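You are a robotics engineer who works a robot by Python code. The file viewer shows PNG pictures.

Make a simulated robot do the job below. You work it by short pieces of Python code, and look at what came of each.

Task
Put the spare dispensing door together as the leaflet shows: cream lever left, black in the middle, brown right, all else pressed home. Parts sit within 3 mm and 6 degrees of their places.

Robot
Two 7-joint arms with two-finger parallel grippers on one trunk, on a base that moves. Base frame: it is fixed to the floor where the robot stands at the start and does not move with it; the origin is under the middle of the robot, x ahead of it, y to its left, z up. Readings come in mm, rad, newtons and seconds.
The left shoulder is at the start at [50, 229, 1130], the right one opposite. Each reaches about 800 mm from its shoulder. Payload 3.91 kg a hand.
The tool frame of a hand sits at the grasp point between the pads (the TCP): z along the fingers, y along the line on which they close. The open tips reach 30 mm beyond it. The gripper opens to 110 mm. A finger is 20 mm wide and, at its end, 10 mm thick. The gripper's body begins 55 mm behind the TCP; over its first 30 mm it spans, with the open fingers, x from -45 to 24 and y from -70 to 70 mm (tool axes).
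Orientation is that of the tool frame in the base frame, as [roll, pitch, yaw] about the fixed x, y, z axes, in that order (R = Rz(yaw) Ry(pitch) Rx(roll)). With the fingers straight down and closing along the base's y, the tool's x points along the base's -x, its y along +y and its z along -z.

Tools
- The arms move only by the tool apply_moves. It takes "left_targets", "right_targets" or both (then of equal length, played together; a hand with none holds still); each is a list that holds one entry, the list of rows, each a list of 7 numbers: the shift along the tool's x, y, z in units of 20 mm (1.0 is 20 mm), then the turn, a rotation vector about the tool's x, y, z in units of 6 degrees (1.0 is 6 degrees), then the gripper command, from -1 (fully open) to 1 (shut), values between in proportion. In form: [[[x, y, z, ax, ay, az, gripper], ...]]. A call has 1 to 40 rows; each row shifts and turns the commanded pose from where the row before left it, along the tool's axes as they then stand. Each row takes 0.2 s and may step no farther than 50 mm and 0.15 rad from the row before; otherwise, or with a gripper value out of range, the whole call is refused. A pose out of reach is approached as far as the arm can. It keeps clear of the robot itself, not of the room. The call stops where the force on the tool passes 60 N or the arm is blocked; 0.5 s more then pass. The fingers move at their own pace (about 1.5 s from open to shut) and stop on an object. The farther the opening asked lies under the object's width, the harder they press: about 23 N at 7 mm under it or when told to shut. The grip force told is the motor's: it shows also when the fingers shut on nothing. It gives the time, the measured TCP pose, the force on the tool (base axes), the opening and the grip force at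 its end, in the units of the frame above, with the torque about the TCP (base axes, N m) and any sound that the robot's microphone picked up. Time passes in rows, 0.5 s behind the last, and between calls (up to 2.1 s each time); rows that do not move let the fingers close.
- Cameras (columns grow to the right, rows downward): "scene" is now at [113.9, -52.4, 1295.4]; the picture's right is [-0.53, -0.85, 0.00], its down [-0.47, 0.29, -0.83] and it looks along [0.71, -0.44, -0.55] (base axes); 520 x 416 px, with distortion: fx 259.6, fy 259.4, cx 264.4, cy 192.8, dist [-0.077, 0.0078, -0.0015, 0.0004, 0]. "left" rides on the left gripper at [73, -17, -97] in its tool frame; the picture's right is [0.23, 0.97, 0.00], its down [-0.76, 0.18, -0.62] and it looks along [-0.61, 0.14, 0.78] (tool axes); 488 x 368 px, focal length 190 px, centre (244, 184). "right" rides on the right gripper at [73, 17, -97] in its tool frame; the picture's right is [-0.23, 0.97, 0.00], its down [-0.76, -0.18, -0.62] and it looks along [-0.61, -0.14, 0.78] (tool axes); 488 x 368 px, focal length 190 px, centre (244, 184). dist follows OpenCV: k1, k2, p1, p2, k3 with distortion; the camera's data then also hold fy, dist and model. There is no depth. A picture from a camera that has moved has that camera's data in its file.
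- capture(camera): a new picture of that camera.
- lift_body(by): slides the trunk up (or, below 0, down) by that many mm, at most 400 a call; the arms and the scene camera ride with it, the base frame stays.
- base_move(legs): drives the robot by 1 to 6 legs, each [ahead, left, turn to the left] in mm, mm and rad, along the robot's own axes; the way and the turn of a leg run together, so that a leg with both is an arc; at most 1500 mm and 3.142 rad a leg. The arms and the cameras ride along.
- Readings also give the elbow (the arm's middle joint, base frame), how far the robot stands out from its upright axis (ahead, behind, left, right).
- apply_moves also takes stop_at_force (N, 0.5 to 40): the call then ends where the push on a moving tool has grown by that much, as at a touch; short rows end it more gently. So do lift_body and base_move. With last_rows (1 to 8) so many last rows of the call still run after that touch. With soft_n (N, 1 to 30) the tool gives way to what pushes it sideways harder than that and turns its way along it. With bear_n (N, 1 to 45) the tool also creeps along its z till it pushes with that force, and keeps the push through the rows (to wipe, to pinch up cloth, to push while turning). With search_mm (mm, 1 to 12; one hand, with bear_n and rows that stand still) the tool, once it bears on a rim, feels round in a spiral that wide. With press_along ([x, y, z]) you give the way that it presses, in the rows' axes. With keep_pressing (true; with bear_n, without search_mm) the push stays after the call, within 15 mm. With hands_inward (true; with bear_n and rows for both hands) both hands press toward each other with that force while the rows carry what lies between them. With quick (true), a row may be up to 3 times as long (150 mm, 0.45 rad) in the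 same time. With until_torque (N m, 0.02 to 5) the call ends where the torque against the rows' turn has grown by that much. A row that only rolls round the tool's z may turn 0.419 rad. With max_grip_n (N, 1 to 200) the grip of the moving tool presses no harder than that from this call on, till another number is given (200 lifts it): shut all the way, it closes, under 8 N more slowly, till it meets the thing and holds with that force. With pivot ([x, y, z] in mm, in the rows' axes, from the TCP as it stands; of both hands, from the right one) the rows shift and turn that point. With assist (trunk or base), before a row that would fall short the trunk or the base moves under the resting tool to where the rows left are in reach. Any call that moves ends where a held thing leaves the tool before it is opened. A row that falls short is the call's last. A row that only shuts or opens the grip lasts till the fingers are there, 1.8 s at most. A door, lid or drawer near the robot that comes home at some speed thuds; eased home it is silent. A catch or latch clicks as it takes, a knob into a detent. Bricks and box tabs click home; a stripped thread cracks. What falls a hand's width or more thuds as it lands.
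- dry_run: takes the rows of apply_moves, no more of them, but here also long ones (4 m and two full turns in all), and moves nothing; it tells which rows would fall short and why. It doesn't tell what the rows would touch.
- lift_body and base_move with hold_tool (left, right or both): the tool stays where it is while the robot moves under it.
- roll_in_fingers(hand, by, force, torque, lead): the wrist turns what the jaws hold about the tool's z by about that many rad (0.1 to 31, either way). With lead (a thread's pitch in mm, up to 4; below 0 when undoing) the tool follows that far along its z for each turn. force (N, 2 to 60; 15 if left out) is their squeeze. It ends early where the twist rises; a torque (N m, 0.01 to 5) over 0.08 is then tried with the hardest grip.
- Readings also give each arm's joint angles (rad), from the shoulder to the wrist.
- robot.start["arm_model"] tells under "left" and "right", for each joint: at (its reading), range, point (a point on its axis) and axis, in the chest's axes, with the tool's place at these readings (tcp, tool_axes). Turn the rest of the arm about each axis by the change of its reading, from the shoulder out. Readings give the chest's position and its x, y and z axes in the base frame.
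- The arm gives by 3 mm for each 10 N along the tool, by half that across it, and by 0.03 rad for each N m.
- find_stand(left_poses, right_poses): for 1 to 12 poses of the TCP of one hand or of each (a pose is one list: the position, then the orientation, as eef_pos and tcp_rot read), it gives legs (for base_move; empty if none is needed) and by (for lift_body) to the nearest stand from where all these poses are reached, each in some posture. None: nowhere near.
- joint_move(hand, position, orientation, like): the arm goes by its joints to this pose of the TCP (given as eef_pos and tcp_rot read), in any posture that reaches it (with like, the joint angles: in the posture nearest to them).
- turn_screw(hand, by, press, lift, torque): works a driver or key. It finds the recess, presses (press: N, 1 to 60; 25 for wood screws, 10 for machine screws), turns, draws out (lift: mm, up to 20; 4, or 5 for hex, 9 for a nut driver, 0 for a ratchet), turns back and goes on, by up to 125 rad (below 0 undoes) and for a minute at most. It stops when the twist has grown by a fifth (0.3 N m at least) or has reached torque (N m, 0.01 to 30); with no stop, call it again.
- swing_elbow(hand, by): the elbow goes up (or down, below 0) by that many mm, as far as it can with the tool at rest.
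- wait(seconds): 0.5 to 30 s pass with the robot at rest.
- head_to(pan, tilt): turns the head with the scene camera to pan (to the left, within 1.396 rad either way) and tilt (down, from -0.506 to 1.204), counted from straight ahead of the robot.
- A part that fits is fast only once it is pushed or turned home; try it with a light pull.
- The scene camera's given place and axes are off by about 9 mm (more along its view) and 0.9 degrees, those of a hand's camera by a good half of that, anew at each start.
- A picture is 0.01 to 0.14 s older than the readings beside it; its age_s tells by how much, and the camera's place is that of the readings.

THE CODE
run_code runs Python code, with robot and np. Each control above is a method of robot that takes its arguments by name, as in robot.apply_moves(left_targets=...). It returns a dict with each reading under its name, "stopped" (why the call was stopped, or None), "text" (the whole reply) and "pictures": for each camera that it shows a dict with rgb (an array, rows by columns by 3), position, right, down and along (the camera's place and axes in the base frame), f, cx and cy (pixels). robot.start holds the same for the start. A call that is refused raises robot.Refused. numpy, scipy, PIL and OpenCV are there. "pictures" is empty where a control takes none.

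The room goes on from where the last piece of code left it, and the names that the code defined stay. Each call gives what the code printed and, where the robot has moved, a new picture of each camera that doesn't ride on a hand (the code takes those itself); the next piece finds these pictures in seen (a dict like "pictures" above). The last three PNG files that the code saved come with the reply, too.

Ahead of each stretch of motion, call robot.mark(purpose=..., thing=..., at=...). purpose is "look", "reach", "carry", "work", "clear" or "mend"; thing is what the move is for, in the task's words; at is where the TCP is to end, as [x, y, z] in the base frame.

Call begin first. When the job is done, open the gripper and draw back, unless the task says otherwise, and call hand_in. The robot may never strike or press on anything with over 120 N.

Request:
begin()

```text
The code runs in /workdir/runs/start0.
clock: 0.0
left_eef_pos: [416.0, -7.6, 1241.8]
left_tcp_rot: [3.14, 0.001, 3.14]
left_force: [-0.4, -0.4, 0.5]
left_moment: [-0.01, -0.02, 0.0]
left_gripper_width: 110.0
left_grasp_force: 0.1
left_joint angles: [2.124, 0.098, -1.346, 1.169, -1.127, 2.011, -1.904]
left_elbow: [313.2, 240.0, 1296.0]
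right_eef_pos: [286.4, -300.9, 1250.7]
right_tcp_rot: [-3.14, -0.001, -3.141]
right_force: [-0.1, 0.5, -0.6]
right_moment: [0.02, -0.02, 0.0]
right_gripper_width: 110.0
right_grasp_force: 0.1
right_joint angles: [0.026, 2.229, 0.677, 1.857, -0.688, 1.899, -2.468]
right_elbow: [61.7, -465.6, 1328.5]
trunk travel left (down, up): [-350.0, 153.0]
robot x, y, heading: [-0.3, 0.5, 0.004]
stands out: [462.0, 295.0, 307.0, 541.0]
chest position: [-0.9, 0.0, 1129.5]
chest axes: [[1.0, 0.0, 0.0], [0.0, 1.0, 0.0], [0.0, 0.0, 1.0]]
head pan, tilt: [-0.555, 0.585]
at 0 s; pictures: scene
```

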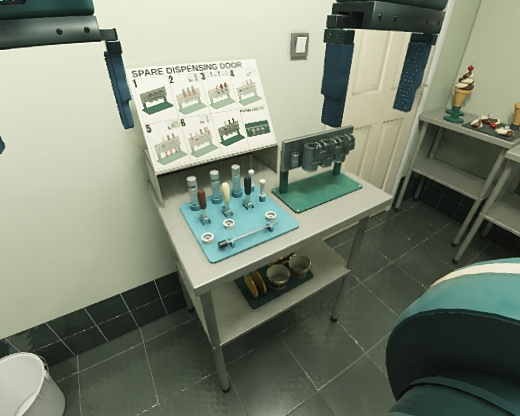

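```python
from PIL import Image
import cv2, json
print(robot.start.keys())
print({k:v for k,v in robot.start.items() if k not in ('pictures','text')})
def save(p,name,scale=2,crop=None):
    im=p['rgb']
    if crop: im=im[crop[1]:crop[3],crop[0]:crop[2]]
    im=cv2.resize(im,None,fx=scale,fy=scale,interpolation=cv2.INTER_CUBIC)
    Image.fromarray(im).save(name)
P={}
for c in ['scene','left','right']:
    r=robot.capture(camera=c); P[c]=r['pictures'][c]
    print({k:v for k,v in P[c].items() if k!='rgb'})
save(P['scene'],'s.png',5,(110,50,400,300))
save(P['left'],'l.png',2);save(P['right'],'r.png',2)
```

```text
dict_keys(['stopped', 'text', 'clock', 'left_eef_pos', 'left_tcp_rot', 'left_force', 'left_moment', 'left_gripper_width', 'left_grasp_force', 'left_joint angles', 'left_elbow', 'right_eef_pos', 'right_tcp_rot', 'right_force', 'right_moment', 'right_gripper_width', 'right_grasp_force', 'right_joint angles', 'right_elbow', 'trunk travel left (down, up)', 'robot x, y, heading', 'stands out', 'chest position', 'chest axes', 'head pan, tilt', 'pictures', 'arm_model'])
{'stopped': None, 'clock': 0.0, 'left_eef_pos': [416.0, -7.6, 1241.8], 'left_tcp_rot': [3.14, 0.001, 3.14], 'left_force': [-0.4, -0.4, 0.5], 'left_moment': [-0.01, -0.02, 0.0], 'left_gripper_width': 110.0, 'left_grasp_force': 0.1, 'left_joint angles': [2.124, 0.098, -1.346, 1.169, -1.127, 2.011, -1.904], 'left_elbow': [313.2, 240.0, 1296.0], 'right_eef_pos': [286.4, -300.9, 1250.7], 'right_tcp_rot': [-3.14, -0.001, -3.141], 'right_force': [-0.1, 0.5, -0.6], 'right_moment': [0.02, -0.02, 0.0], 'right_gripper_width': 110.0, 'right_grasp_force': 0.1, 'right_joint angles': [0.026, 2.229, 0.677, 1.857, -0.688, 1.899, -2.468], 'right_elbow': [61.7, -465.6, 1328.5], 'trunk travel left (down, up)': [-350.0, 153.0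], 'robot x, y, heading': [-0.3, 0.5, 0.004], 'stands out': [462.0, 295.0, 307.0, 541.0], 'chest position': [-0.9, 0.0, 1129.5], 'chest axes': [[1.0, 0.0, 0.0], [0.0, 1.0, 0.0], [0.0, 0.0, 1.0]], 'head pan, tilt': [-0.555, 0.585], 'arm_model': {'left': {'at': [2.12407, 0.09704, -1.34495, 1.16972, -1.12801, 2.00992, -1.90381], 'range': [[-1.15192, 2.96706], [-0.40143, 2.56563], [-2.56563, 2.56563], [0.03491, 2.51327], [-2.86234, 2.86234], [-2.00713, 2.00713], [-3.00197, 3.00197]], 'point': [[50.0, 164.6, 0.0], [50.0, 229.0, 0.0], [128.7, 238.0, 48.6], [311.7, 239.6, 167.0], [356.1, 166.9, 215.5], [416.5, -7.5, 302.3], [416.5, -7.6, 247.3]], 'axis': [[0.0, -1.0, 0.0], [-0.5255, 0.0, 0.8508], [-0.8468, -0.0969, -0.5231], [0.5307, -0.2229, -0.8177], [-0.2962, 0.8552, -0.4254], [0.9449, 0.3273, 0.0001], [-0.0001, 0.0002, 1.0]], 'slides': [False, False, False, False, False, False, False], 'tcp': [416.5, -7.6, 112.3], 'tool_axes': [[-1.0, -0.0004, -0.0001], [-0.0004, 1.0, -0.0002], [0.0001, -0.0002, -1.0]]}, 'right': {'at': [0.02618, 2.22809, 0.67684, 1.85686, -0.68749, 1.89909, -2.4672], 'range': [[-1.15192, 2.96706], [-0.40143, 2.56563], [-2.56563, 2.56563], [0.03491, 2.51327], [-2.86234, 2.86234], [-2.00713, 2.00713], [-3.00197, 3.00197]], 'point': [[50.0, -164.6, 0.0], [50.0, -229.0, 0.0], [48.5, -302.6, 56.8], [60.4, -466.8, 199.6], [135.4, -423.1, 245.3], [286.3, -302.6, 311.1], [286.3, -302.6, 256.1]], 'axis': [[0.0, -1.0, 0.0], [-0.9997, 0.0, -0.0262], [-0.016, -0.7917, 0.6107], [-0.6423, 0.4763, 0.6005], [0.7397, 0.5905, 0.3228], [-0.6239, 0.7815, -0.0002], [0.0003, 0.0, -1.0]], 'slides': [False, False, False, False, False, False, False], 'tcp': [286.3, -302.6, 121.1], 'tool_axes': [[-1.0, 0.0007, -0.0003], [0.0007, 1.0, 0.0], [0.0003, 0.0, -1.0]]}}}
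{'position': array([ 113.9,  -52.4, 1295.4]), 'right': array([-0.5265, -0.8502,  0.    ]), 'down': array([-0.4695,  0.2907, -0.8337]), 'along': array([ 0.7088, -0.4389, -0.5522]), 'f': 259.6, 'cx': 264.4, 'cy': 192.8, 'fy': 259.4, 'dist': array([-0.077 ,  0.0078, -0.0015,  0.0004,  0.    ]), 'model': 'radial', 'age_s': 0.025}
{'position': array([ 344.2,  -24.5, 1339.8]), 'right': array([-2.260e-01,  9.742e-01,  2.000e-04]), 'down': array([0.7624, 0.1768, 0.6224]), 'along': array([ 0.6063,  0.1408, -0.7827]), 'f': 189.5, 'cx': 244.0, 'cy': 184.0, 'age_s': 0.047}
{'position': array([ 213.8, -285.9, 1347.8]), 'right': array([2.270e-01, 9.739e-01, 2.000e-04]), 'down': array([ 0.7613, -0.1776,  0.6238]), 'along': array([ 0.6075, -0.1414, -0.7817]), 'f': 189.5, 'cx': 244.0, 'cy': 184.0, 'age_s': 0.047}
at 0 s; pictures: s.png, l.png, r.png
```

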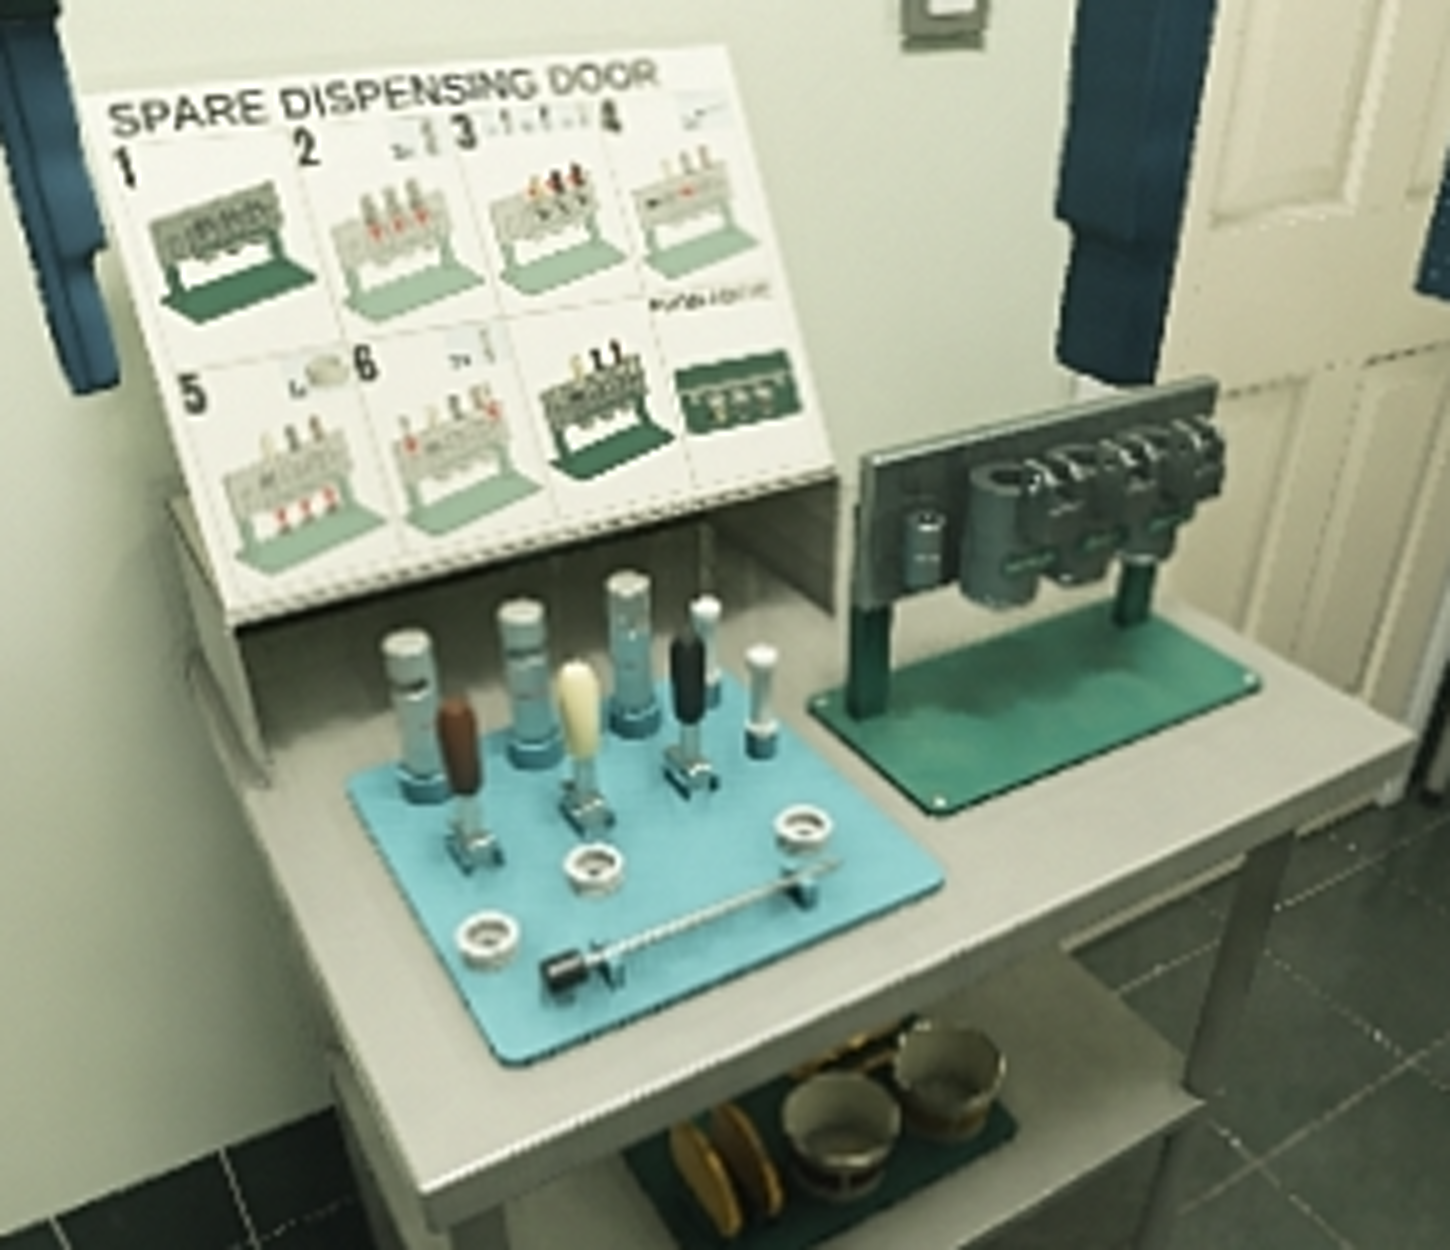

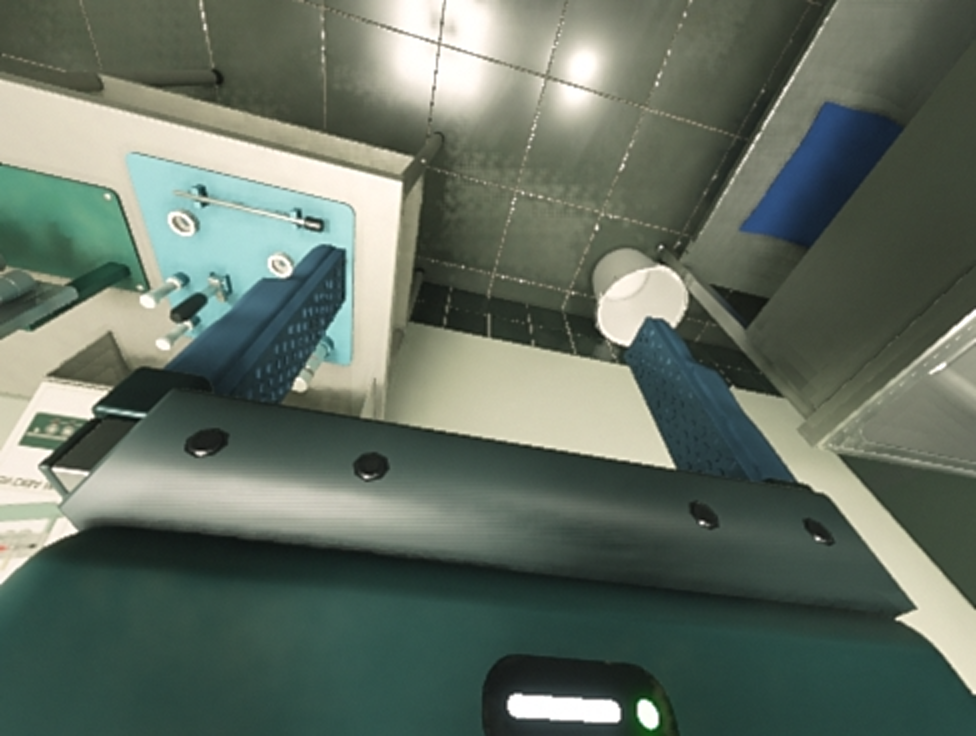

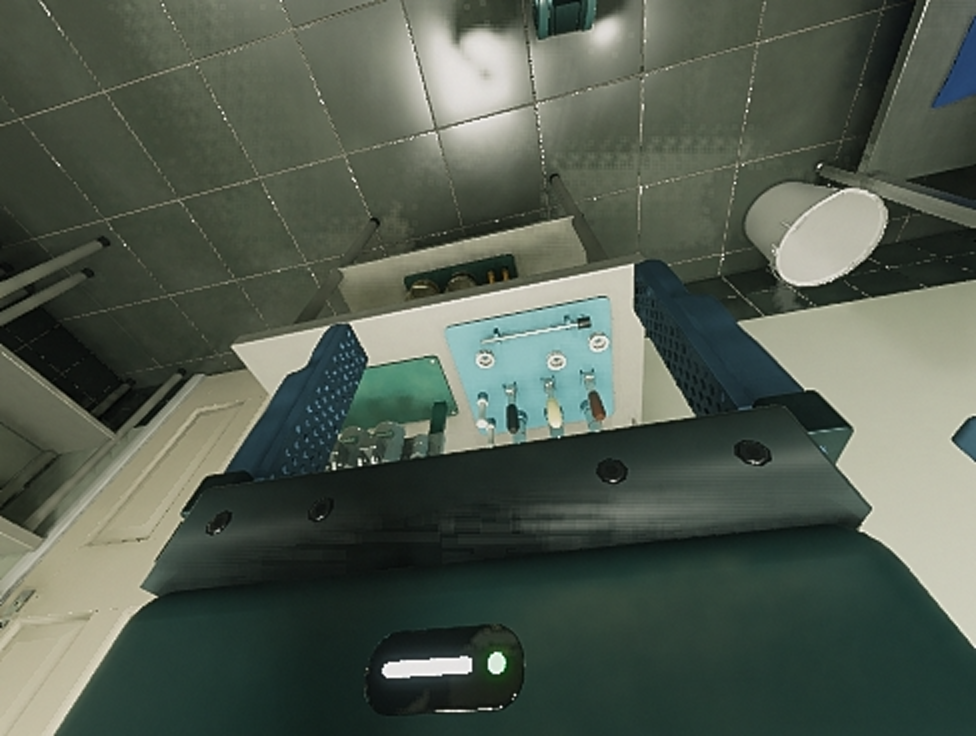

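```python
from scipy.spatial.transform import Rotation as Rot
from scipy.optimize import least_squares
np.set_printoptions(precision=3,suppress=True,linewidth=150)
def ray(p,u,v):
    if 'dist' in p:
        K=np.array([[p['f'],0,p['cx']],[0,p['fy'],p['cy']],[0,0,1]])
        x,y=cv2.undistortPoints(np.array([[[u,v]]],float),K,np.array(p['dist'],float))[0,0]
    else: x,y=(u-p['cx'])/p['f'],(v-p['cy'])/p['f']
    d=np.array(p['along'])+x*np.array(p['right'])+y*np.array(p['down'])
    return np.array(p['position'],float),d/np.linalg.norm(d)
def proj(p,X):
    X=np.atleast_2d(np.array(X,float))-p['position']
    c=np.stack([X@p['right'],X@p['down'],X@p['along']],1)
    x,y=c[:,0]/c[:,2],c[:,1]/c[:,2]
    if 'dist' in p:
        k1,k2,p1,p2,k3=p['dist']; r2=x*x+y*y; s=1+k1*r2+k2*r2*r2+k3*r2**3
        x,y=x*s+2*p1*x*y+p2*(r2+2*x*x),y*s+p1*(r2+2*y*y)+2*p2*x*y
    return np.stack([p['cx']+p['f']*x,p['cy']+p.get('fy',p['f'])*y],1)
def tri(obs):
    A=np.zeros((3,3));b=np.zeros(3);rs=[]
    for p,u,v in obs:
        o,d=ray(p,u,v);M=np.eye(3)-np.outer(d,d);A+=M;b+=M@o;rs.append((o,M))
    X=np.linalg.solve(A,b)
    return X,[round(float(np.linalg.norm(M@(X-o))),1) for o,M in rs]
def onz(p,u,v,z):
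    o,d=ray(p,u,v);return o+d*(z-o[2])/d[2]
S=lambda u,v:(P['scene'],110+u/5-.4,50+v/5-.4)
L=lambda u,v:(P['left'],u/2,v/2)
R_=lambda u,v:(P['right'],u/2,v/2)
print('table FL',tri([S(422,1190),L(403,178),R_(636,263)]))
print('table FR',tri([S(1413,735),R_(233,345)]))
print('cap R',tri([S(803,825),L(181,223),R_(485,359)]))
print('cap M',tri([S(594,864),L(280,265),R_(557,361)]))
print('cap L',tri([S(488,935),R_(598,343)]))
print('knob',tri([S(563,970),L(313,224),R_(585,323)]))
print('stand screw FL',tri([S(940,802),L(107,197),R_(432,362)]))
print('pin front top',tri([S(762,657),L(149,300),R_(482,423)]))
for n,uv in dict(sFR=(1250,680),sBL=(825,704),trFL=(505,1075),trFR=(950,882),trBL=(345,778)).items(): print(n,onz(*S(*uv),830))
```

```text
table FL (array([ 488.461, -111.347,  805.448]), [10.2, 11.1, 10.6])
table FR (array([ 491.386, -807.532,  801.281]), [5.7, 5.7])
cap R (array([ 591.057, -374.716,  839.026]), [6.6, 2.9, 4.2])
cap M (array([ 622.623, -257.585,  838.488]), [4.8, 2.6, 3.3])
cap L (array([ 609.347, -187.877,  830.357]), [3.3, 3.3])
knob (array([ 551.452, -207.287,  845.358]), [4.0, 2.8, 2.9])
stand screw FL (array([ 585.313, -468.952,  823.423]), [6.3, 3.7, 3.8])
pin front top (array([ 680.571, -401.697,  896.257]), [5.8, 3.2, 3.4])
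sFR [ 577.41  -722.707  830.   ]
sBL [ 705.775 -458.402  830.   ]
trFL [ 521.334 -158.733  830.   ]
trFR [ 521.165 -417.497  830.   ]
trBL [ 790.682 -163.315  830.   ]
at 0 s; pictures: none, as the robot has not moved
```

```python
print('wheel',onz(*R_(565,35),0),onz(*R_(565,35),100))
print('legs',onz(*R_(552,177),0),onz(*R_(375,220),0),onz(*R_(105,242),0),onz(*R_(88,273),0),onz(*R_(180,372),0))
print('scene legs',onz(P['scene'],226,390,0),onz(P['scene'],333,319,0),onz(P['scene'],456,262,0),onz(P['scene'],396,210,0))
print('leaflet BR',tri([S(835,468),L(45,378)]))
print('piston L',tri([S(407,640),L(303,384)]))
print('plug back',tri([S(706,607),L(165,343)]))
print('black lever',tri([S(688,640),L(177,316),R_(514,430)]))
AM=robot.start['arm_model']
def fk(hand,q,chest=(0,0,1129.5),allp=False):
    m=AM[hand];T=np.eye(4);pts=[]
    for i in range(7):
        a=np.array(m['axis'][i]);a=a/np.linalg.norm(a);p=np.array(m['point'][i])
        pts.append(T[:3,:3]@p+T[:3,3]+chest)
        Rm=Rot.from_rotvec(a*(q[i]-m['at'][i])).as_matrix()
        Ti=np.eye(4);Ti[:3,:3]=Rm;Ti[:3,3]=p-Rm@p;T=T@Ti
    pos=T[:3,:3]@np.array(m['tcp'])+T[:3,3]+chest
    Rm=T[:3,:3]@np.array(m['tool_axes']).T
    return (pos,Rm,pts) if allp else (pos,Rm)
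def ik(hand,pos,Rm,q0,chest,w=0.5):
    rg=np.array(AM[hand]['range']);lo,hi=rg[:,0]+.03,rg[:,1]-.03
    def f(q):
        p,r=fk(hand,q,chest)
        return np.r_[p-pos,200*Rot.from_matrix(r@Rm.T).as_rotvec(),w*(q-q0)]
    s=least_squares(f,np.clip(q0,lo+1e-3,hi-1e-3),bounds=(lo,hi))
    return s.x,np.linalg.norm(s.fun[:6])
def ori(tilt,yaw=0):
    # tilt: fingers' angle below level (deg); yaw: heading of the fingers; camera on top / far side
    t=np.radians(tilt);z=np.array([np.cos(t),0,-np.sin(t)]);x=np.array([np.sin(t),0,np.cos(t)])
    return Rot.from_euler('z',yaw,degrees=True).as_matrix()@np.stack([x,np.cross(z,x),z],1)
def rpy(Rm): return [float(a) for a in Rot.from_matrix(Rm).as_euler('xyz')]
rng=np.random.default_rng(0)
def ikall(hand,pos,Rm,chest,n=12):
    rg=np.array(AM[hand]['range']);out=[]
    for i in range(n):
        q,e=ik(hand,np.array(pos,float),Rm,rg[:,0]+(rg[:,1]-rg[:,0])*rng.uniform(.15,.85,7),chest,0.1)
        if e<1: out.append(q)
    return out
ch=np.array([130,-630,1129.5])
for pos,t in [((760,-210,930),45),((760,-210,930),90),((660,-640,1130),45),((660,-640,1130),90),((650,-640,890),10),((610,-190,835),30),((550,-210,845),90)]:
    o=ikall('left',pos,ori(t),ch);print(pos,t,len(o))
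    for q in o[:4]: print('   ',q,fk('left',q,ch,True)[2][3])
```

```text
wheel [198.312 -70.507   0.   ] [199.461 -86.488 100.   ]
legs [ 536.191 -147.483    0.   ] [ 532.6   -762.289    0.   ] [  384.109 -1738.942     0.   ] [  468.192 -1901.563     0.   ] [  963.185 -1910.899     0.   ]
scene legs [ 553.933 -130.079    0.   ] [ 557.217 -753.14     0.   ] [  390.603 -1725.878     0.   ] [  974.349 -1879.422     0.   ]
leaflet BR (array([ 791.406, -521.809,  953.394]), [2.1, 2.1])
piston L (array([ 745.085, -202.261,  935.938]), [2.8, 2.8])
plug back (array([ 732.421, -387.161,  911.8  ]), [1.2, 1.2])
black lever (array([ 672.531, -346.888,  929.332]), [4.5, 3.1, 2.9])
(760, -210, 930) 45 12
    [ 1.701  1.07  -1.973  1.417 -1.88   0.578  0.586] [ 344.648 -137.96  1143.263]
    [ 0.693  0.292  0.28   1.417 -2.832  1.415 -0.315] [ 383.44  -306.502  914.628]
    [ 0.731  0.82  -0.402  1.417  0.808 -1.12  -2.972] [ 338.76  -179.694  980.145]
    [-1.045  2.286  0.466  1.417 -1.652  0.265  0.736] [ 370.829 -173.013 1219.464]
(760, -210, 930) 90 10
    [ 1.458  0.375 -0.546  0.218 -2.555  1.648 -0.257] [ 472.259 -296.973 1113.656]
    [ 1.49   0.23   0.969  0.218  2.194  1.62  -0.408] [ 477.959 -314.12  1116.837]
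    [ 1.591  0.217  1.902  0.219  1.239  1.519 -0.423] [ 478.734 -315.878 1128.96 ]
    [ 1.453  0.35  -0.301  0.205  0.34  -1.654  2.858] [ 473.457 -300.34  1114.067]
(660, -640, 1130) 45 2
    [ 1.372  0.036 -0.895  1.66  -2.629  1.977  1.014] [ 486.698 -405.324 1080.453]
    [ 1.949  0.241 -1.579  1.66  -1.974  1.504  1.434] [ 464.174 -346.481 1242.464]
(660, -640, 1130) 90 4
    [ 1.999 -0.004 -1.68   0.879 -1.17   1.759  0.898] [ 462.834 -422.138 1256.175]
    [ 1.786 -0.031 -1.213  0.878  1.517 -1.977 -2.204] [ 480.556 -429.429 1202.615]
    [ 2.013 -0.006 -1.71   0.879 -1.14   1.746  0.892] [ 461.269 -422.602 1259.537]
    [ 1.873 -0.008 -1.407  0.878  1.71  -1.884 -2.208] [ 474.739 -423.268 1225.007]
(650, -640, 890) 10 9
    [ 1.722 -0.139 -2.455  1.74  -2.832  1.567  2.503] [ 484.076 -456.518 1160.233]
    [ 0.529  0.159 -1.116  1.74   2.402  1.252  1.25 ] [ 343.53  -369.708  867.266]
    [ 1.225  0.209 -1.884  1.74  -0.227 -1.593 -1.261] [ 466.921 -355.443 1019.548]
    [ 0.    -0.371 -0.481  1.74   2.104  0.636  0.659] [ 197.851 -522.091  844.007]
(610, -190, 835) 30 12
    [ 0.897 -0.35   1.54   1.875  0.14  -1.521  1.593] [ 413.303 -488.42   943.986]
    [ 1.545 -0.136  2.236  1.875  2.832  1.46  -2.232] [ 488.835 -427.426 1109.231]
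    [ 0.78   1.482 -1.416  1.875 -0.288 -0.406 -1.319] [ 215.538  -94.015 1098.109]
    [-0.113  1.377 -0.41   1.875 -0.018 -0.381 -1.731] [ 190.69   -98.325 1060.497]
(550, -210, 845) 90 10
    [-1.026  1.99   0.549  1.726  1.727 -1.036 -2.721] [ 305.022 -122.174 1185.298]
    [ 1.157  1.305 -1.375  1.726 -1.709  1.386  0.424] [ 273.475 -107.053 1092.816]
    [ 1.713  1.283 -2.046  1.727 -1.583  1.23   0.436] [ 285.259 -108.811 1135.386]
    [ 1.275  1.309 -1.516  1.726 -1.684  1.355  0.428] [ 275.568 -106.761 1101.599]
at 0 s; pictures: none, as the robot has not moved
```

```python
robot.mark(purpose='reach',thing='spare dispensing door and its parts',at=[586,-668,1242])
r=robot.base_move(legs=[[165,-660,0]]);print(r['text'])
r=robot.head_to(pan=0.33,tilt=0.62);print(r['text'])
p=robot.capture(camera='scene')['pictures']['scene'];P['s1']=p
save(p,'s.png',3)
```

```text
clock: 6.0
left_eef_pos: [581.2, -664.8, 1243.4]
left_tcp_rot: [3.14, 0.001, 3.14]
left_force: [0.7, -0.4, 0.0]
left_moment: [0.01, -0.02, -0.01]
left_gripper_width: 110.0
left_grasp_force: 0.0
left_joint angles: [2.124, 0.098, -1.346, 1.169, -1.127, 2.011, -1.904]
left_elbow: [475.0, -415.1, 1298.3]
right_eef_pos: [452.2, -960.2, 1250.1]
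right_tcp_rot: [3.141, -0.001, -3.141]
right_force: [-0.5, -0.6, 0.2]
right_moment: [0.02, -0.04, -0.03]
right_gripper_width: 110.0
right_grasp_force: 0.1
right_joint angles: [0.026, 2.229, 0.677, 1.857, -0.688, 1.899, -2.468]
right_elbow: [225.0, -1124.9, 1331.0]
trunk travel left (down, up): [-350.0, 153.0]
robot x, y, heading: [165.9, -652.5, -0.001]
stands out: [462.0, 295.0, 306.0, 542.0]
chest position: [166.2, -657.8, 1130.7]
chest axes: [[1.0, 0.0, -0.0003], [0.0, 1.0, 0.0008], [0.0003, -0.0008, 1.0]]
head pan, tilt: [-0.555, 0.585]
clock: 7.6
left_eef_pos: [581.0, -663.4, 1242.1]
left_tcp_rot: [3.14, 0.001, 3.14]
left_force: [0.1, -0.6, 0.4]
left_moment: [-0.01, 0.0, 0.0]
left_gripper_width: 110.0
left_grasp_force: 0.1
left_joint angles: [2.124, 0.098, -1.346, 1.169, -1.127, 2.011, -1.904]
left_elbow: [475.0, -415.1, 1298.3]
right_eef_pos: [451.4, -957.0, 1252.2]
right_tcp_rot: [-3.14, -0.001, -3.141]
right_force: [0.4, -0.1, 0.1]
right_moment: [0.01, -0.02, -0.01]
right_gripper_width: 110.0
right_grasp_force: 0.1
right_joint angles: [0.026, 2.229, 0.677, 1.857, -0.688, 1.899, -2.468]
right_elbow: [228.5, -1121.6, 1329.3]
trunk travel left (down, up): [-350.0, 153.0]
robot x, y, heading: [165.9, -652.2, -0.001]
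stands out: [462.0, 295.0, 307.0, 541.0]
chest position: [165.0, -656.0, 1130.8]
chest axes: [[1.0, 0.0, 0.0], [0.0, 1.0, 0.0], [0.0, 0.0, 1.0]]
head pan, tilt: [0.328, 0.618]
at 8 s; pictures: scene, s.png
```

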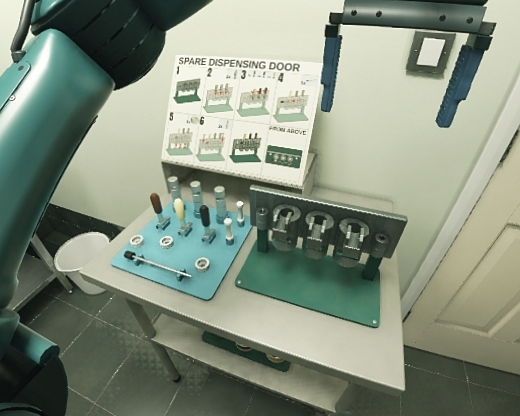

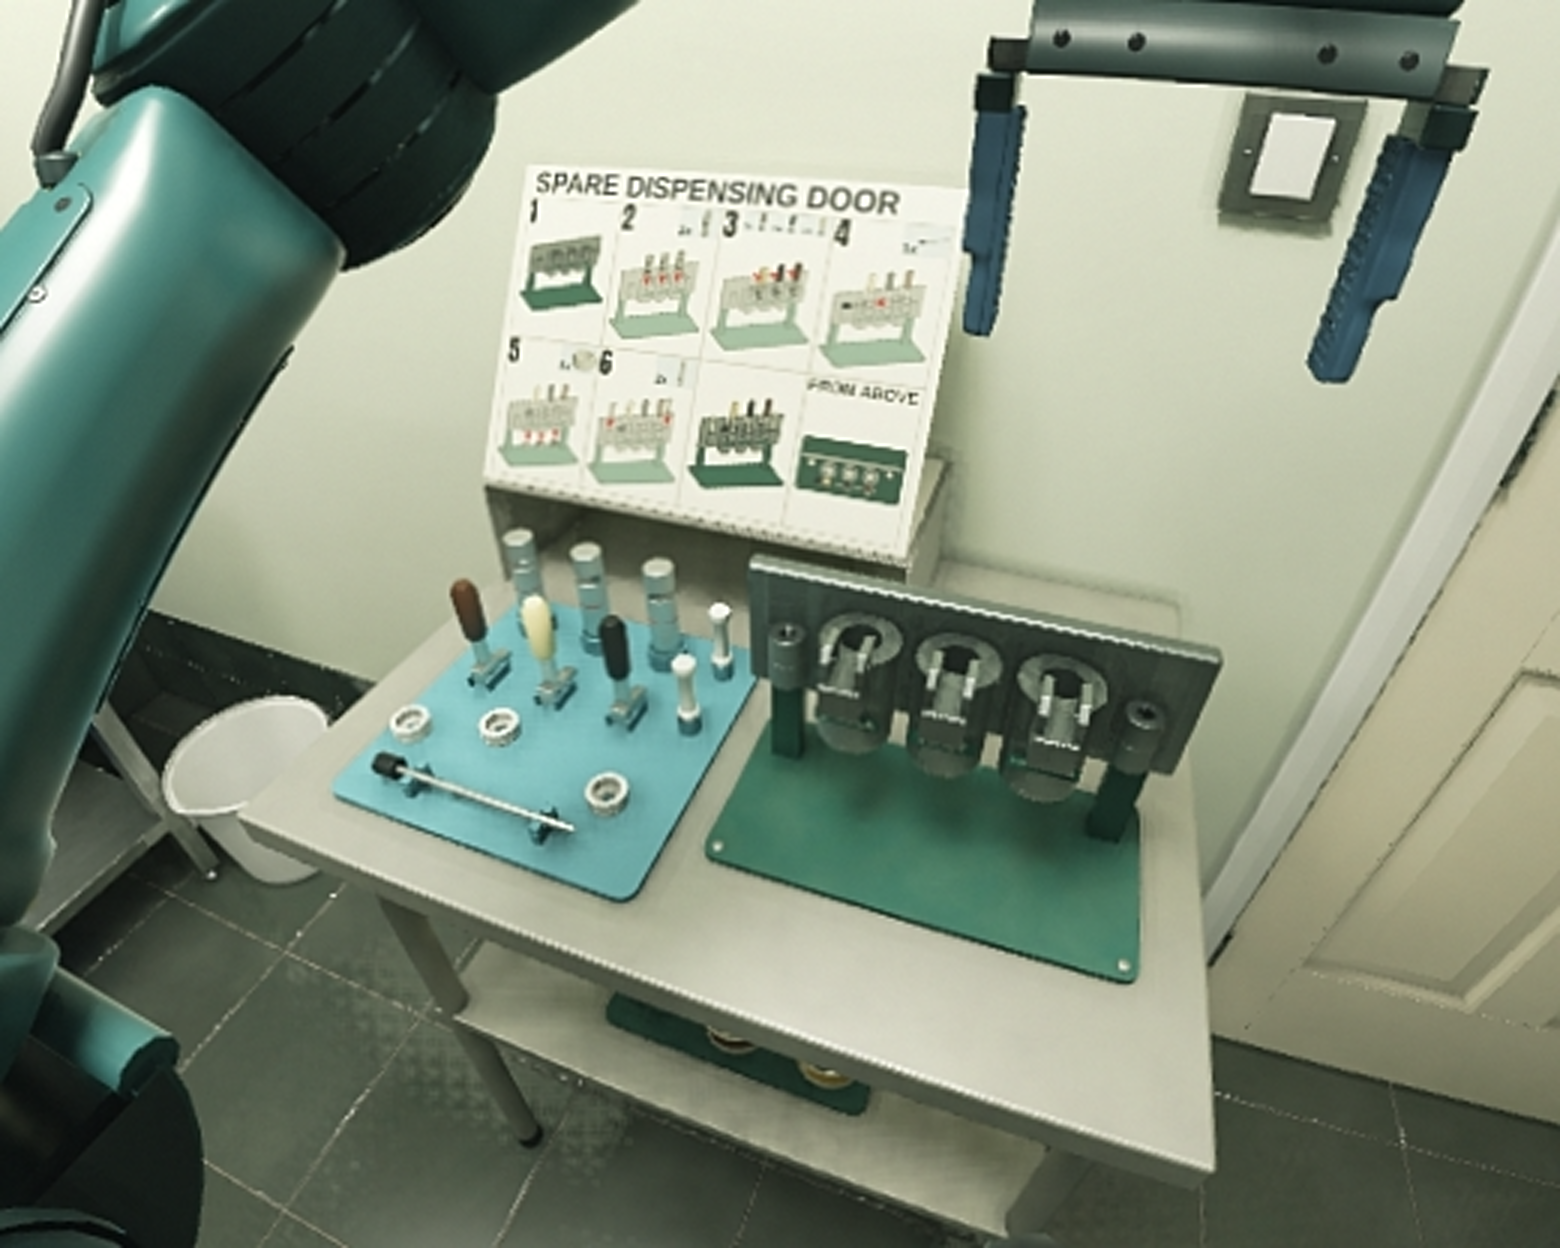

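```python
def cap(c,n=1):
    ps=[robot.capture(camera=c)['pictures'][c] for i in range(n)]
    p=dict(ps[-1]);p['rgb']=np.mean([q['rgb'].astype(float) for q in ps],0).round().astype(np.uint8)
    return p
def view(p,name,scale,crop=None,gam=1.0,pts=None,grid=0,rot=False):
    im=p['rgb'];h,w=im.shape[:2]
    if crop is None: crop=(0,0,w,h)
    crop=[int(c) for c in crop];crop=(max(0,crop[0]),max(0,crop[1]),min(w,crop[2]),min(h,crop[3]))
    im=im[crop[1]:crop[3],crop[0]:crop[2]].astype(np.float32)/255
    im=cv2.resize(im**gam,None,fx=scale,fy=scale,interpolation=cv2.INTER_LANCZOS4)
    im=np.ascontiguousarray((np.clip(im,0,1)*255).astype(np.uint8))
    T=lambda u,v:(int(round((u-crop[0]+.5)*scale-.5)),int(round((v-crop[1]+.5)*scale-.5)))
    if grid:
        for u in range((crop[0]//grid+1)*grid,crop[2],grid):
            x=T(u,0)[0];cv2.line(im,(x,0),(x,10),(255,255,0),1);cv2.putText(im,str(u),(x-14,24),0,.45,(255,0,255),1)
        for v in range((crop[1]//grid+1)*grid,crop[3],grid):
            y=T(0,v)[1];cv2.line(im,(0,y),(10,y),(255,255,0),1);cv2.putText(im,str(v),(12,y+4),0,.45,(255,0,255),1)
    if pts is not None:
        for u,v in pts: cv2.circle(im,T(u,v),1,(255,0,0),-1)
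    if name: Image.fromarray(im).save(name)
    return im
P['s1']=cap('scene',6);P['l1']=cap('left',4);P['r1']=cap('right',2)
view(P['s1'],'a.png',8,(155,50,330,192))
view(P['s1'],'b.png',8,(232,175,415,335),.7,grid=10)
view(P['l1'],'c.png',3,None,.7)
```

```text
at 8 s; pictures: a.png, b.png, c.png
```

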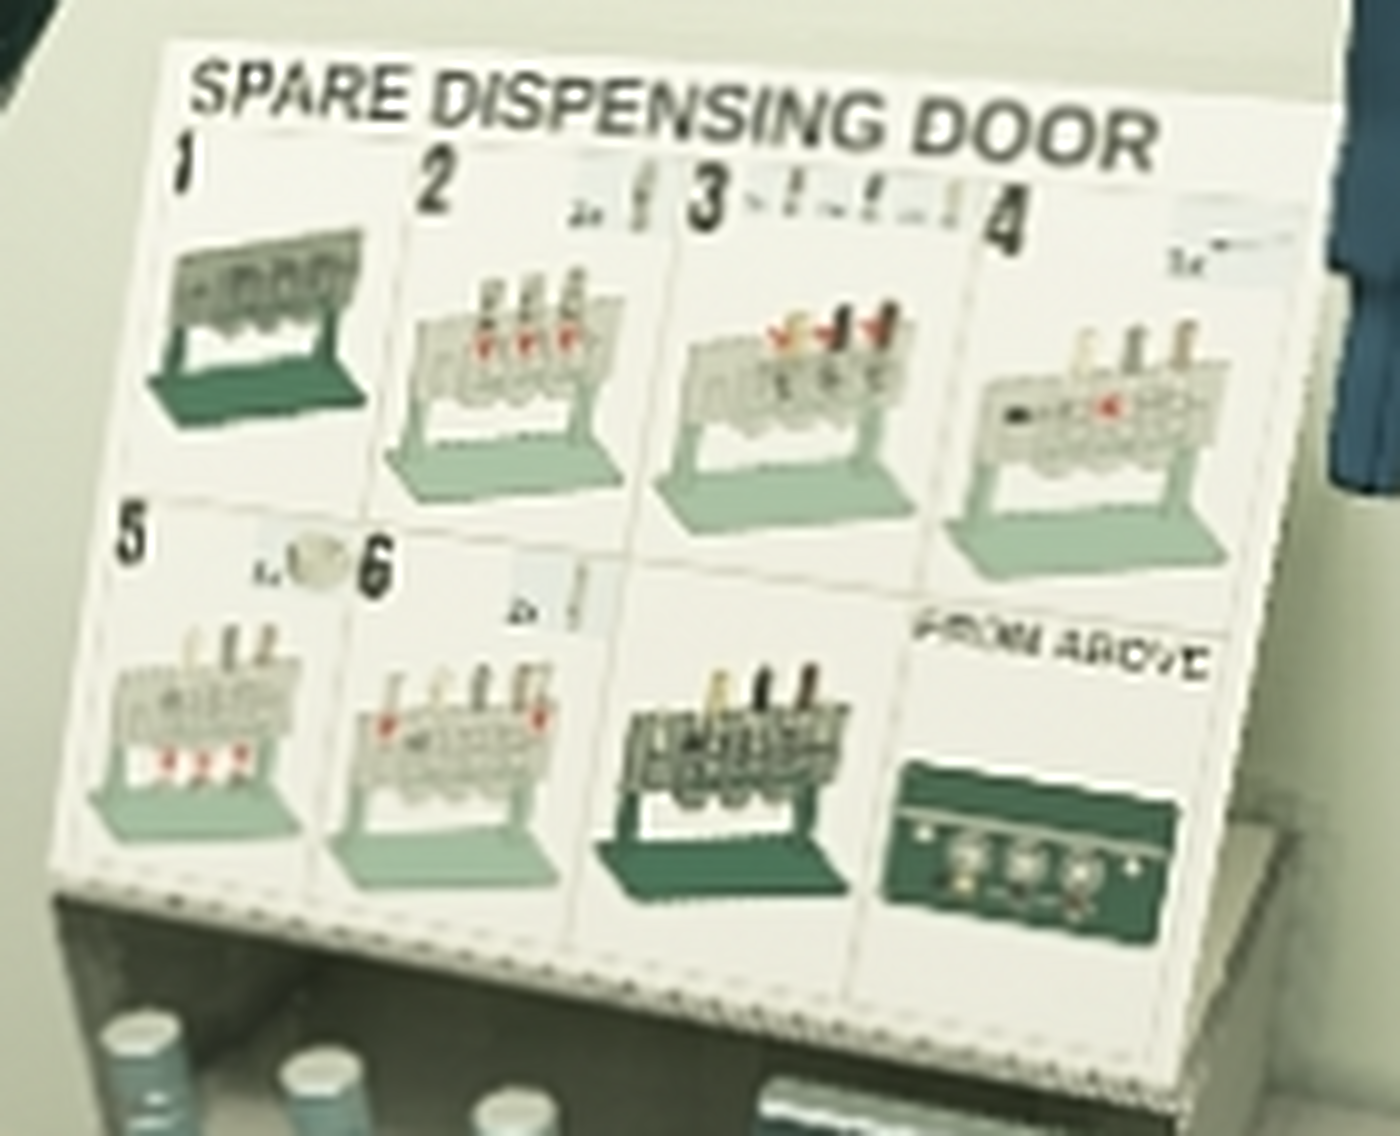

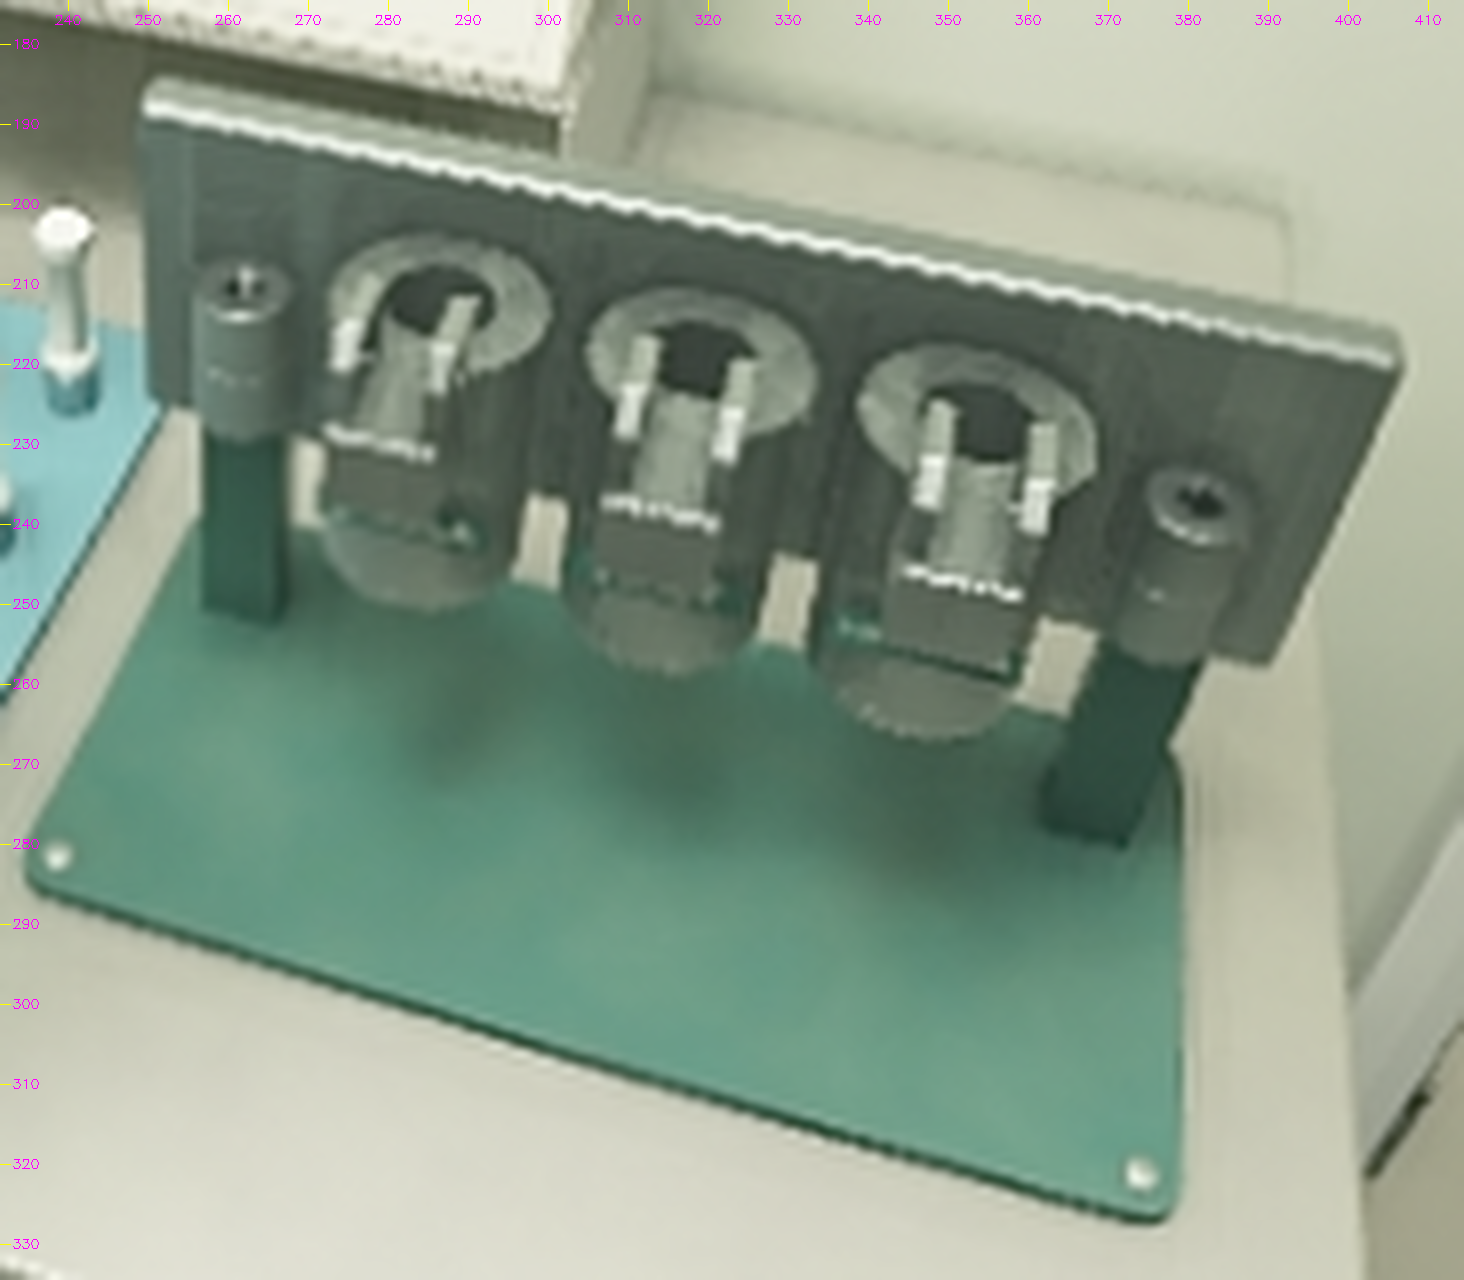

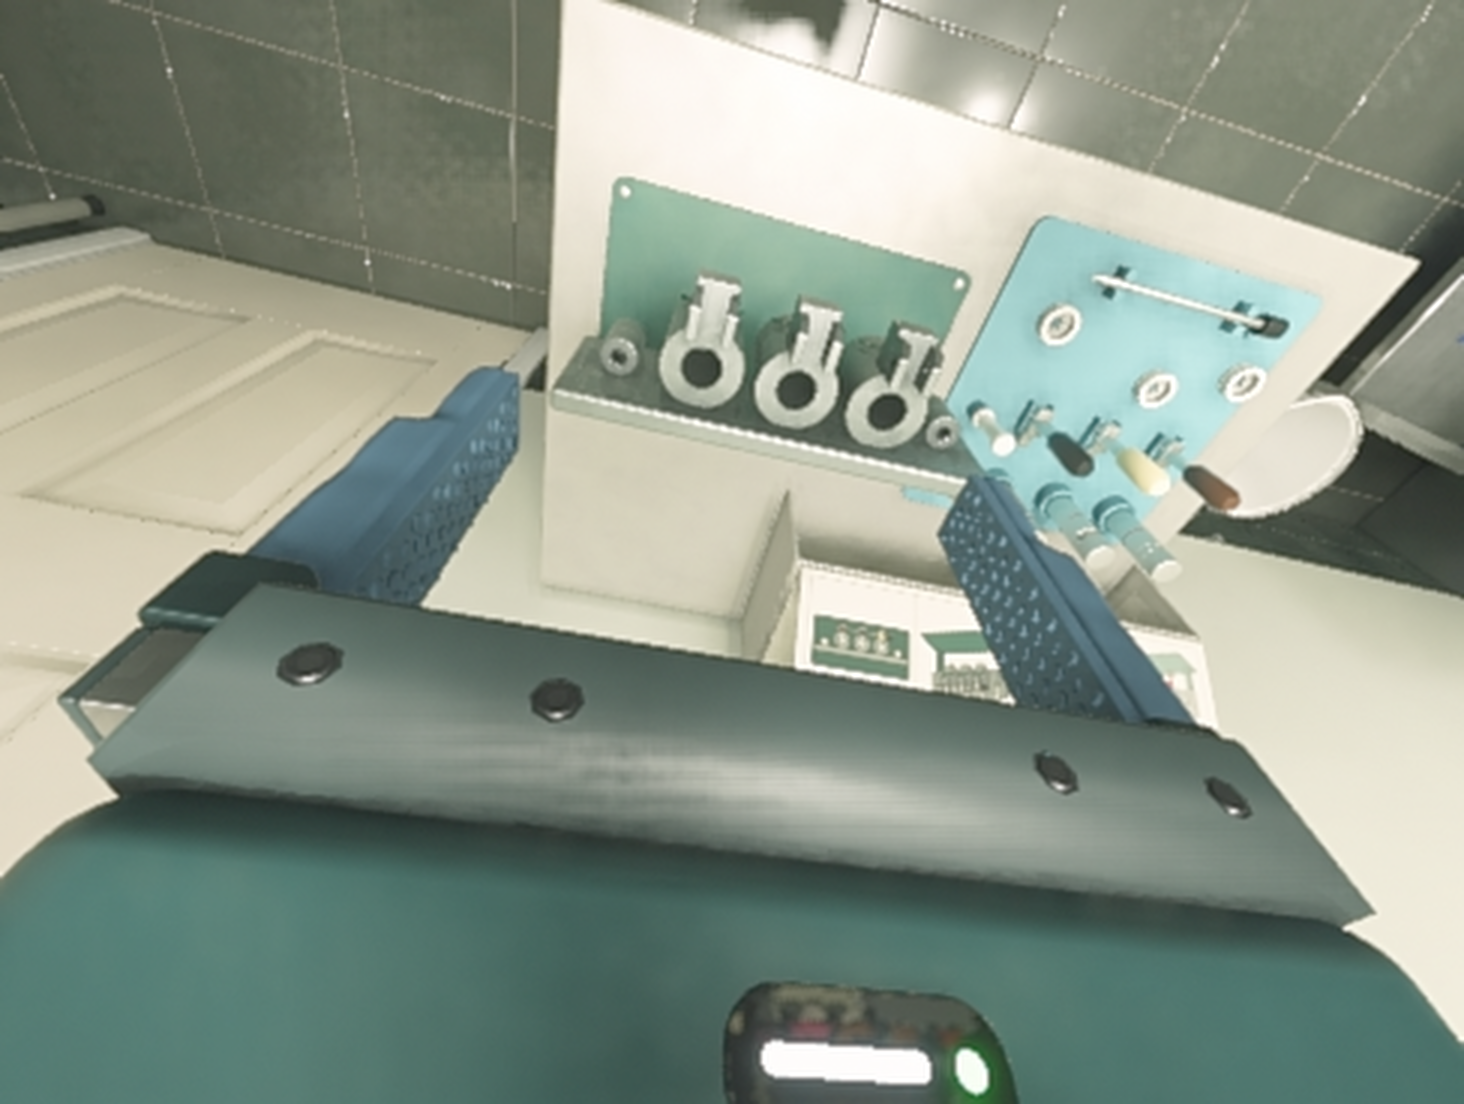

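```python
def px(key,scale,crop=(0,0)):
    return lambda u,v:(P[key],crop[0]+(u+.5)/scale-.5,crop[1]+(v+.5)/scale-.5)
A=px('s1',8,(155,50));B=px('s1',8,(232,175));S3=px('s1',3);L1=px('l1',3)
print('1',tri([S(125,165),A(183,163)]));print('4',tri([S(612,118),A(1007,218)]));print('R',tri([S(645,72),A(1135,140)]))
print('BL',tri([S(228,612),S3(484,478)]));print('BR',tri([S(835,468),S3(905,553),L1(803,566)]))
print('boreL',tri([B(438,300),L1(887,411)]));print('boreM',tri([B(702,358),L1(797,390)]));print('boreR',tri([B(978,420),L1(702,367)]))
print('plugholeL',tri([B(240,288),L1(942,432),S(928,515)]));print('plugholeR',tri([B(1198,503),L1(620,356)]))
print('screwL',tri([B(57,857),L1(959,284),S(940,802)]));print('screwR',tri([B(1141,1172),L1(625,190),S(1250,680)]))
print('plate top R',tri([B(1400,350),L1(553,402),S(1215,380)]))
print('piston L',tri([S3(519,536),L1(1165,570),S(407,640)]));print('piston M',tri([S3(586,549),L1(1100,558),S(522,608)]));print('piston R',tri([S3(659,567),S(628,582)]))
```

```text
1 (array([ 945.548, -141.262, 1163.077]), [1.6, 1.6])
4 (array([ 943.34 , -441.621, 1160.208]), [0.5, 0.5])
R (array([ 961.512, -476.313, 1183.027]), [1.4, 1.4])
BL (array([ 818.824, -124.901,  942.184]), [1.5, 1.5])
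BR (array([ 821.941, -539.967,  938.048]), [1.7, 2.7, 1.8])
boreL (array([ 642.421, -545.415,  991.794]), [1.1, 1.1])
boreM (array([ 642.701, -606.05 ,  990.742]), [1.9, 1.9])
boreR (array([ 642.551, -666.923,  989.638]), [3.2, 3.2])
plugholeL (array([ 654.94 , -494.18 ,  974.648]), [2.1, 1.7, 2.4])
plugholeR (array([ 655.808, -719.191,  968.103]), [4.1, 4.1])
screwL (array([ 586.967, -464.626,  821.851]), [0.8, 2.5, 2.1])
screwR (array([ 587.552, -744.925,  816.345]), [3.4, 7.4, 4.3])
plate top R (array([ 678.418, -752.752, 1005.177]), [4.3, 3.7, 0.9])
piston L (array([ 754.476, -207.255,  931.044]), [1.8, 1.3, 0.6])
piston M (array([ 754.608, -276.309,  931.63 ]), [1.5, 1.4, 0.3])
piston R (array([ 754.744, -345.806,  928.195]), [1.4, 1.4])
at 8 s; pictures: none, as the robot has not moved
```

```python
from scipy.spatial.transform import Slerp
from scipy.interpolate import PchipInterpolator
def near(tilt,yaw=0):  # camera on the near / lower side
    return ori(tilt,yaw)@np.diag([-1,-1,1.])
ST={'r':r};CMD={};GR={'left':-1.,'right':-1.}
def meas(hand,r=None):
    r=r or ST['r'];return np.array(r[hand+'_eef_pos'],float),Rot.from_euler('xyz',r[hand+'_tcp_rot']).as_matrix()
for h in ('left','right'): CMD[h]=meas(h)
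def gw(w): return float(np.clip(1-2*w/110,-1,1))
def plan(hand,wps,step=35,ang=.11,grip=None,gfrac=(0,1),ease=True,start=None,blend=25):
    p0,R0=start or CMD[hand]
    Ps=[p0];Rs=[R0]
    for w in wps:
        if isinstance(w,tuple) and len(w)==2: Ps.append(np.array(w[0],float));Rs.append(w[1])
        else: Ps.append(np.array(w,float));Rs.append(Rs[-1])
    s=[0]
    for i in range(1,len(Ps)):
        a=Rot.from_matrix(Rs[i-1].T@Rs[i]).magnitude()
        s.append(s[-1]+max(np.linalg.norm(Ps[i]-Ps[i-1])/step,a/ang,1e-3))
    s=np.array(s);n=max(1,int(np.ceil(s[-1]-1e-6)))
    if ease and n>=3:
        wts=np.r_[.4,.8,np.ones(max(0,n-2)),.7,.3]
    else: wts=np.ones(n)
    t=np.cumsum(wts)/wts.sum()*s[-1];t[-1]=s[-1]
    Ps=np.array(Ps);lin=lambda t:np.stack([np.interp(t,s,Ps[:,k]) for k in range(3)],-1)
    pos=lin(t)
    if len(Ps)>2 and blend:   # round the corners a little
        b=np.minimum(blend/step,np.minimum(t,s[-1]-t))
        pos=np.mean([lin(t+b*k) for k in np.linspace(-1,1,9)],0)
    rs=Slerp(s,Rot.from_matrix(np.array(Rs)))(np.clip(t,0,s[-1])).as_matrix()
    g0=GR[hand];g1=g0 if grip is None else grip
    f=np.clip((np.arange(1,len(t)+1)/len(t)-gfrac[0])/max(gfrac[1]-gfrac[0],1e-6),0,1)
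    return [(pos[i],rs[i],g0+(g1-g0)*f[i]) for i in range(len(t))]
def torows(hand,path):
    p,Rm=CMD[hand];rows=[]
    for q,Q,g in path:
        rows.append([float(x) for x in np.r_[Rm.T@(q-p)/20,Rot.from_matrix(Rm.T@Q).as_rotvec()/np.radians(6),np.clip(g,-1,1)]]);p,Rm=q,Q
    return rows
def show(r,hand='left'):
    p,Rm=meas(hand,r);e=Rot.from_matrix(Rm@CMD[hand][1].T).as_rotvec()
    print(f"t={r['clock']} {hand} pos",p,'cmd',CMD[hand][0].round(1),'rot err deg',np.degrees(e).round(1),'F',r[hand+'_force'],'M',r[hand+'_moment'],'w',r[hand+'_gripper_width'],'gf',r[hand+'_grasp_force'],'stopped',r['stopped'])
    known=('clock','left_','right_','trunk travel','robot x','stands out','chest','head pan')
    for l in r['text'].split('\n'):
        if l.strip() and not l.startswith(known): print('   |',l)
def run(hand,path,sync=False,**kw):
    for i in range(0,len(path),40):
        part=path[i:i+40]
        r=robot.apply_moves(**{hand+'_targets':[torows(hand,part)]},**kw);ST['r']=r
        CMD[hand]=(part[-1][0],part[-1][1]);GR[hand]=part[-1][2]
        show(r,hand)
        if r['stopped'] or sync:
            CMD[hand]=meas(hand);break
    return r
def dry(hand,path):
    r=robot.dry_run(**{hand+'_targets':[torows(hand,path[:40])]});print(len(path),'rows:',r['text'])
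path=plan('left',[((700,-480,1215),near(72)),((850,-345,1145),near(57))],step=40,grip=-1)
dry('left',path)
print(robot.find_stand(left_poses=[[755,-207,915]+rpy(near(65)),[643,-667,1120]+rpy(near(65))])['text'])
q=np.array(r['left_joint angles']);ch=np.array(r['chest position'])
for pp,RR in [((700,-480,1215),near(72)),((850,-345,1145),near(57)),((755,-345,1000),near(65)),((755,-207,915),near(65)),((700,-400,1130),near(65)),((643,-667,1110),near(65)),((643,-667,1000),near(65))]:
    q,e=ik('left',np.array(pp,float),RR,q,ch);print(pp,q,round(e,1),fk('left',q,ch,True)[2][3])
```

```text
13 rows: every row is in reach
legs: [[0.0, 0.0, -0.262]]
by: 0.0
(700, -480, 1215) [ 2.056  0.544 -1.455  1.33  -1.475  1.803 -2.336] 0.0 [ 457.585 -283.539 1261.414]
(850, -345, 1145) [ 1.87   0.594 -1.535  0.914 -1.681  1.337 -2.814] 0.0 [ 470.862 -270.021 1210.678]
(755, -345, 1000) [ 1.702  0.923 -1.63   1.525 -1.748  1.262 -2.506] 0.0 [ 416.461 -191.93  1156.178]
(755, -207, 915) [ 1.529  1.077 -1.651  1.29  -1.662  1.027 -2.893] 0.0 [ 379.318 -163.529 1122.364]
(700, -400, 1130) [ 1.961  0.877 -1.557  1.664 -1.602  1.552 -2.354] 0.0 [ 412.495 -201.556 1212.405]
(643, -667, 1110) [ 1.971  0.232 -1.559  1.624 -1.605  1.576 -1.749] 0.0 [ 496.934 -375.368 1250.531]
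(643, -667, 1000) [ 1.804  0.243 -1.696  1.738 -1.796  1.434 -1.619] 0.0 [ 512.969 -371.727 1198.975]
at 8 s; pictures: scene
```

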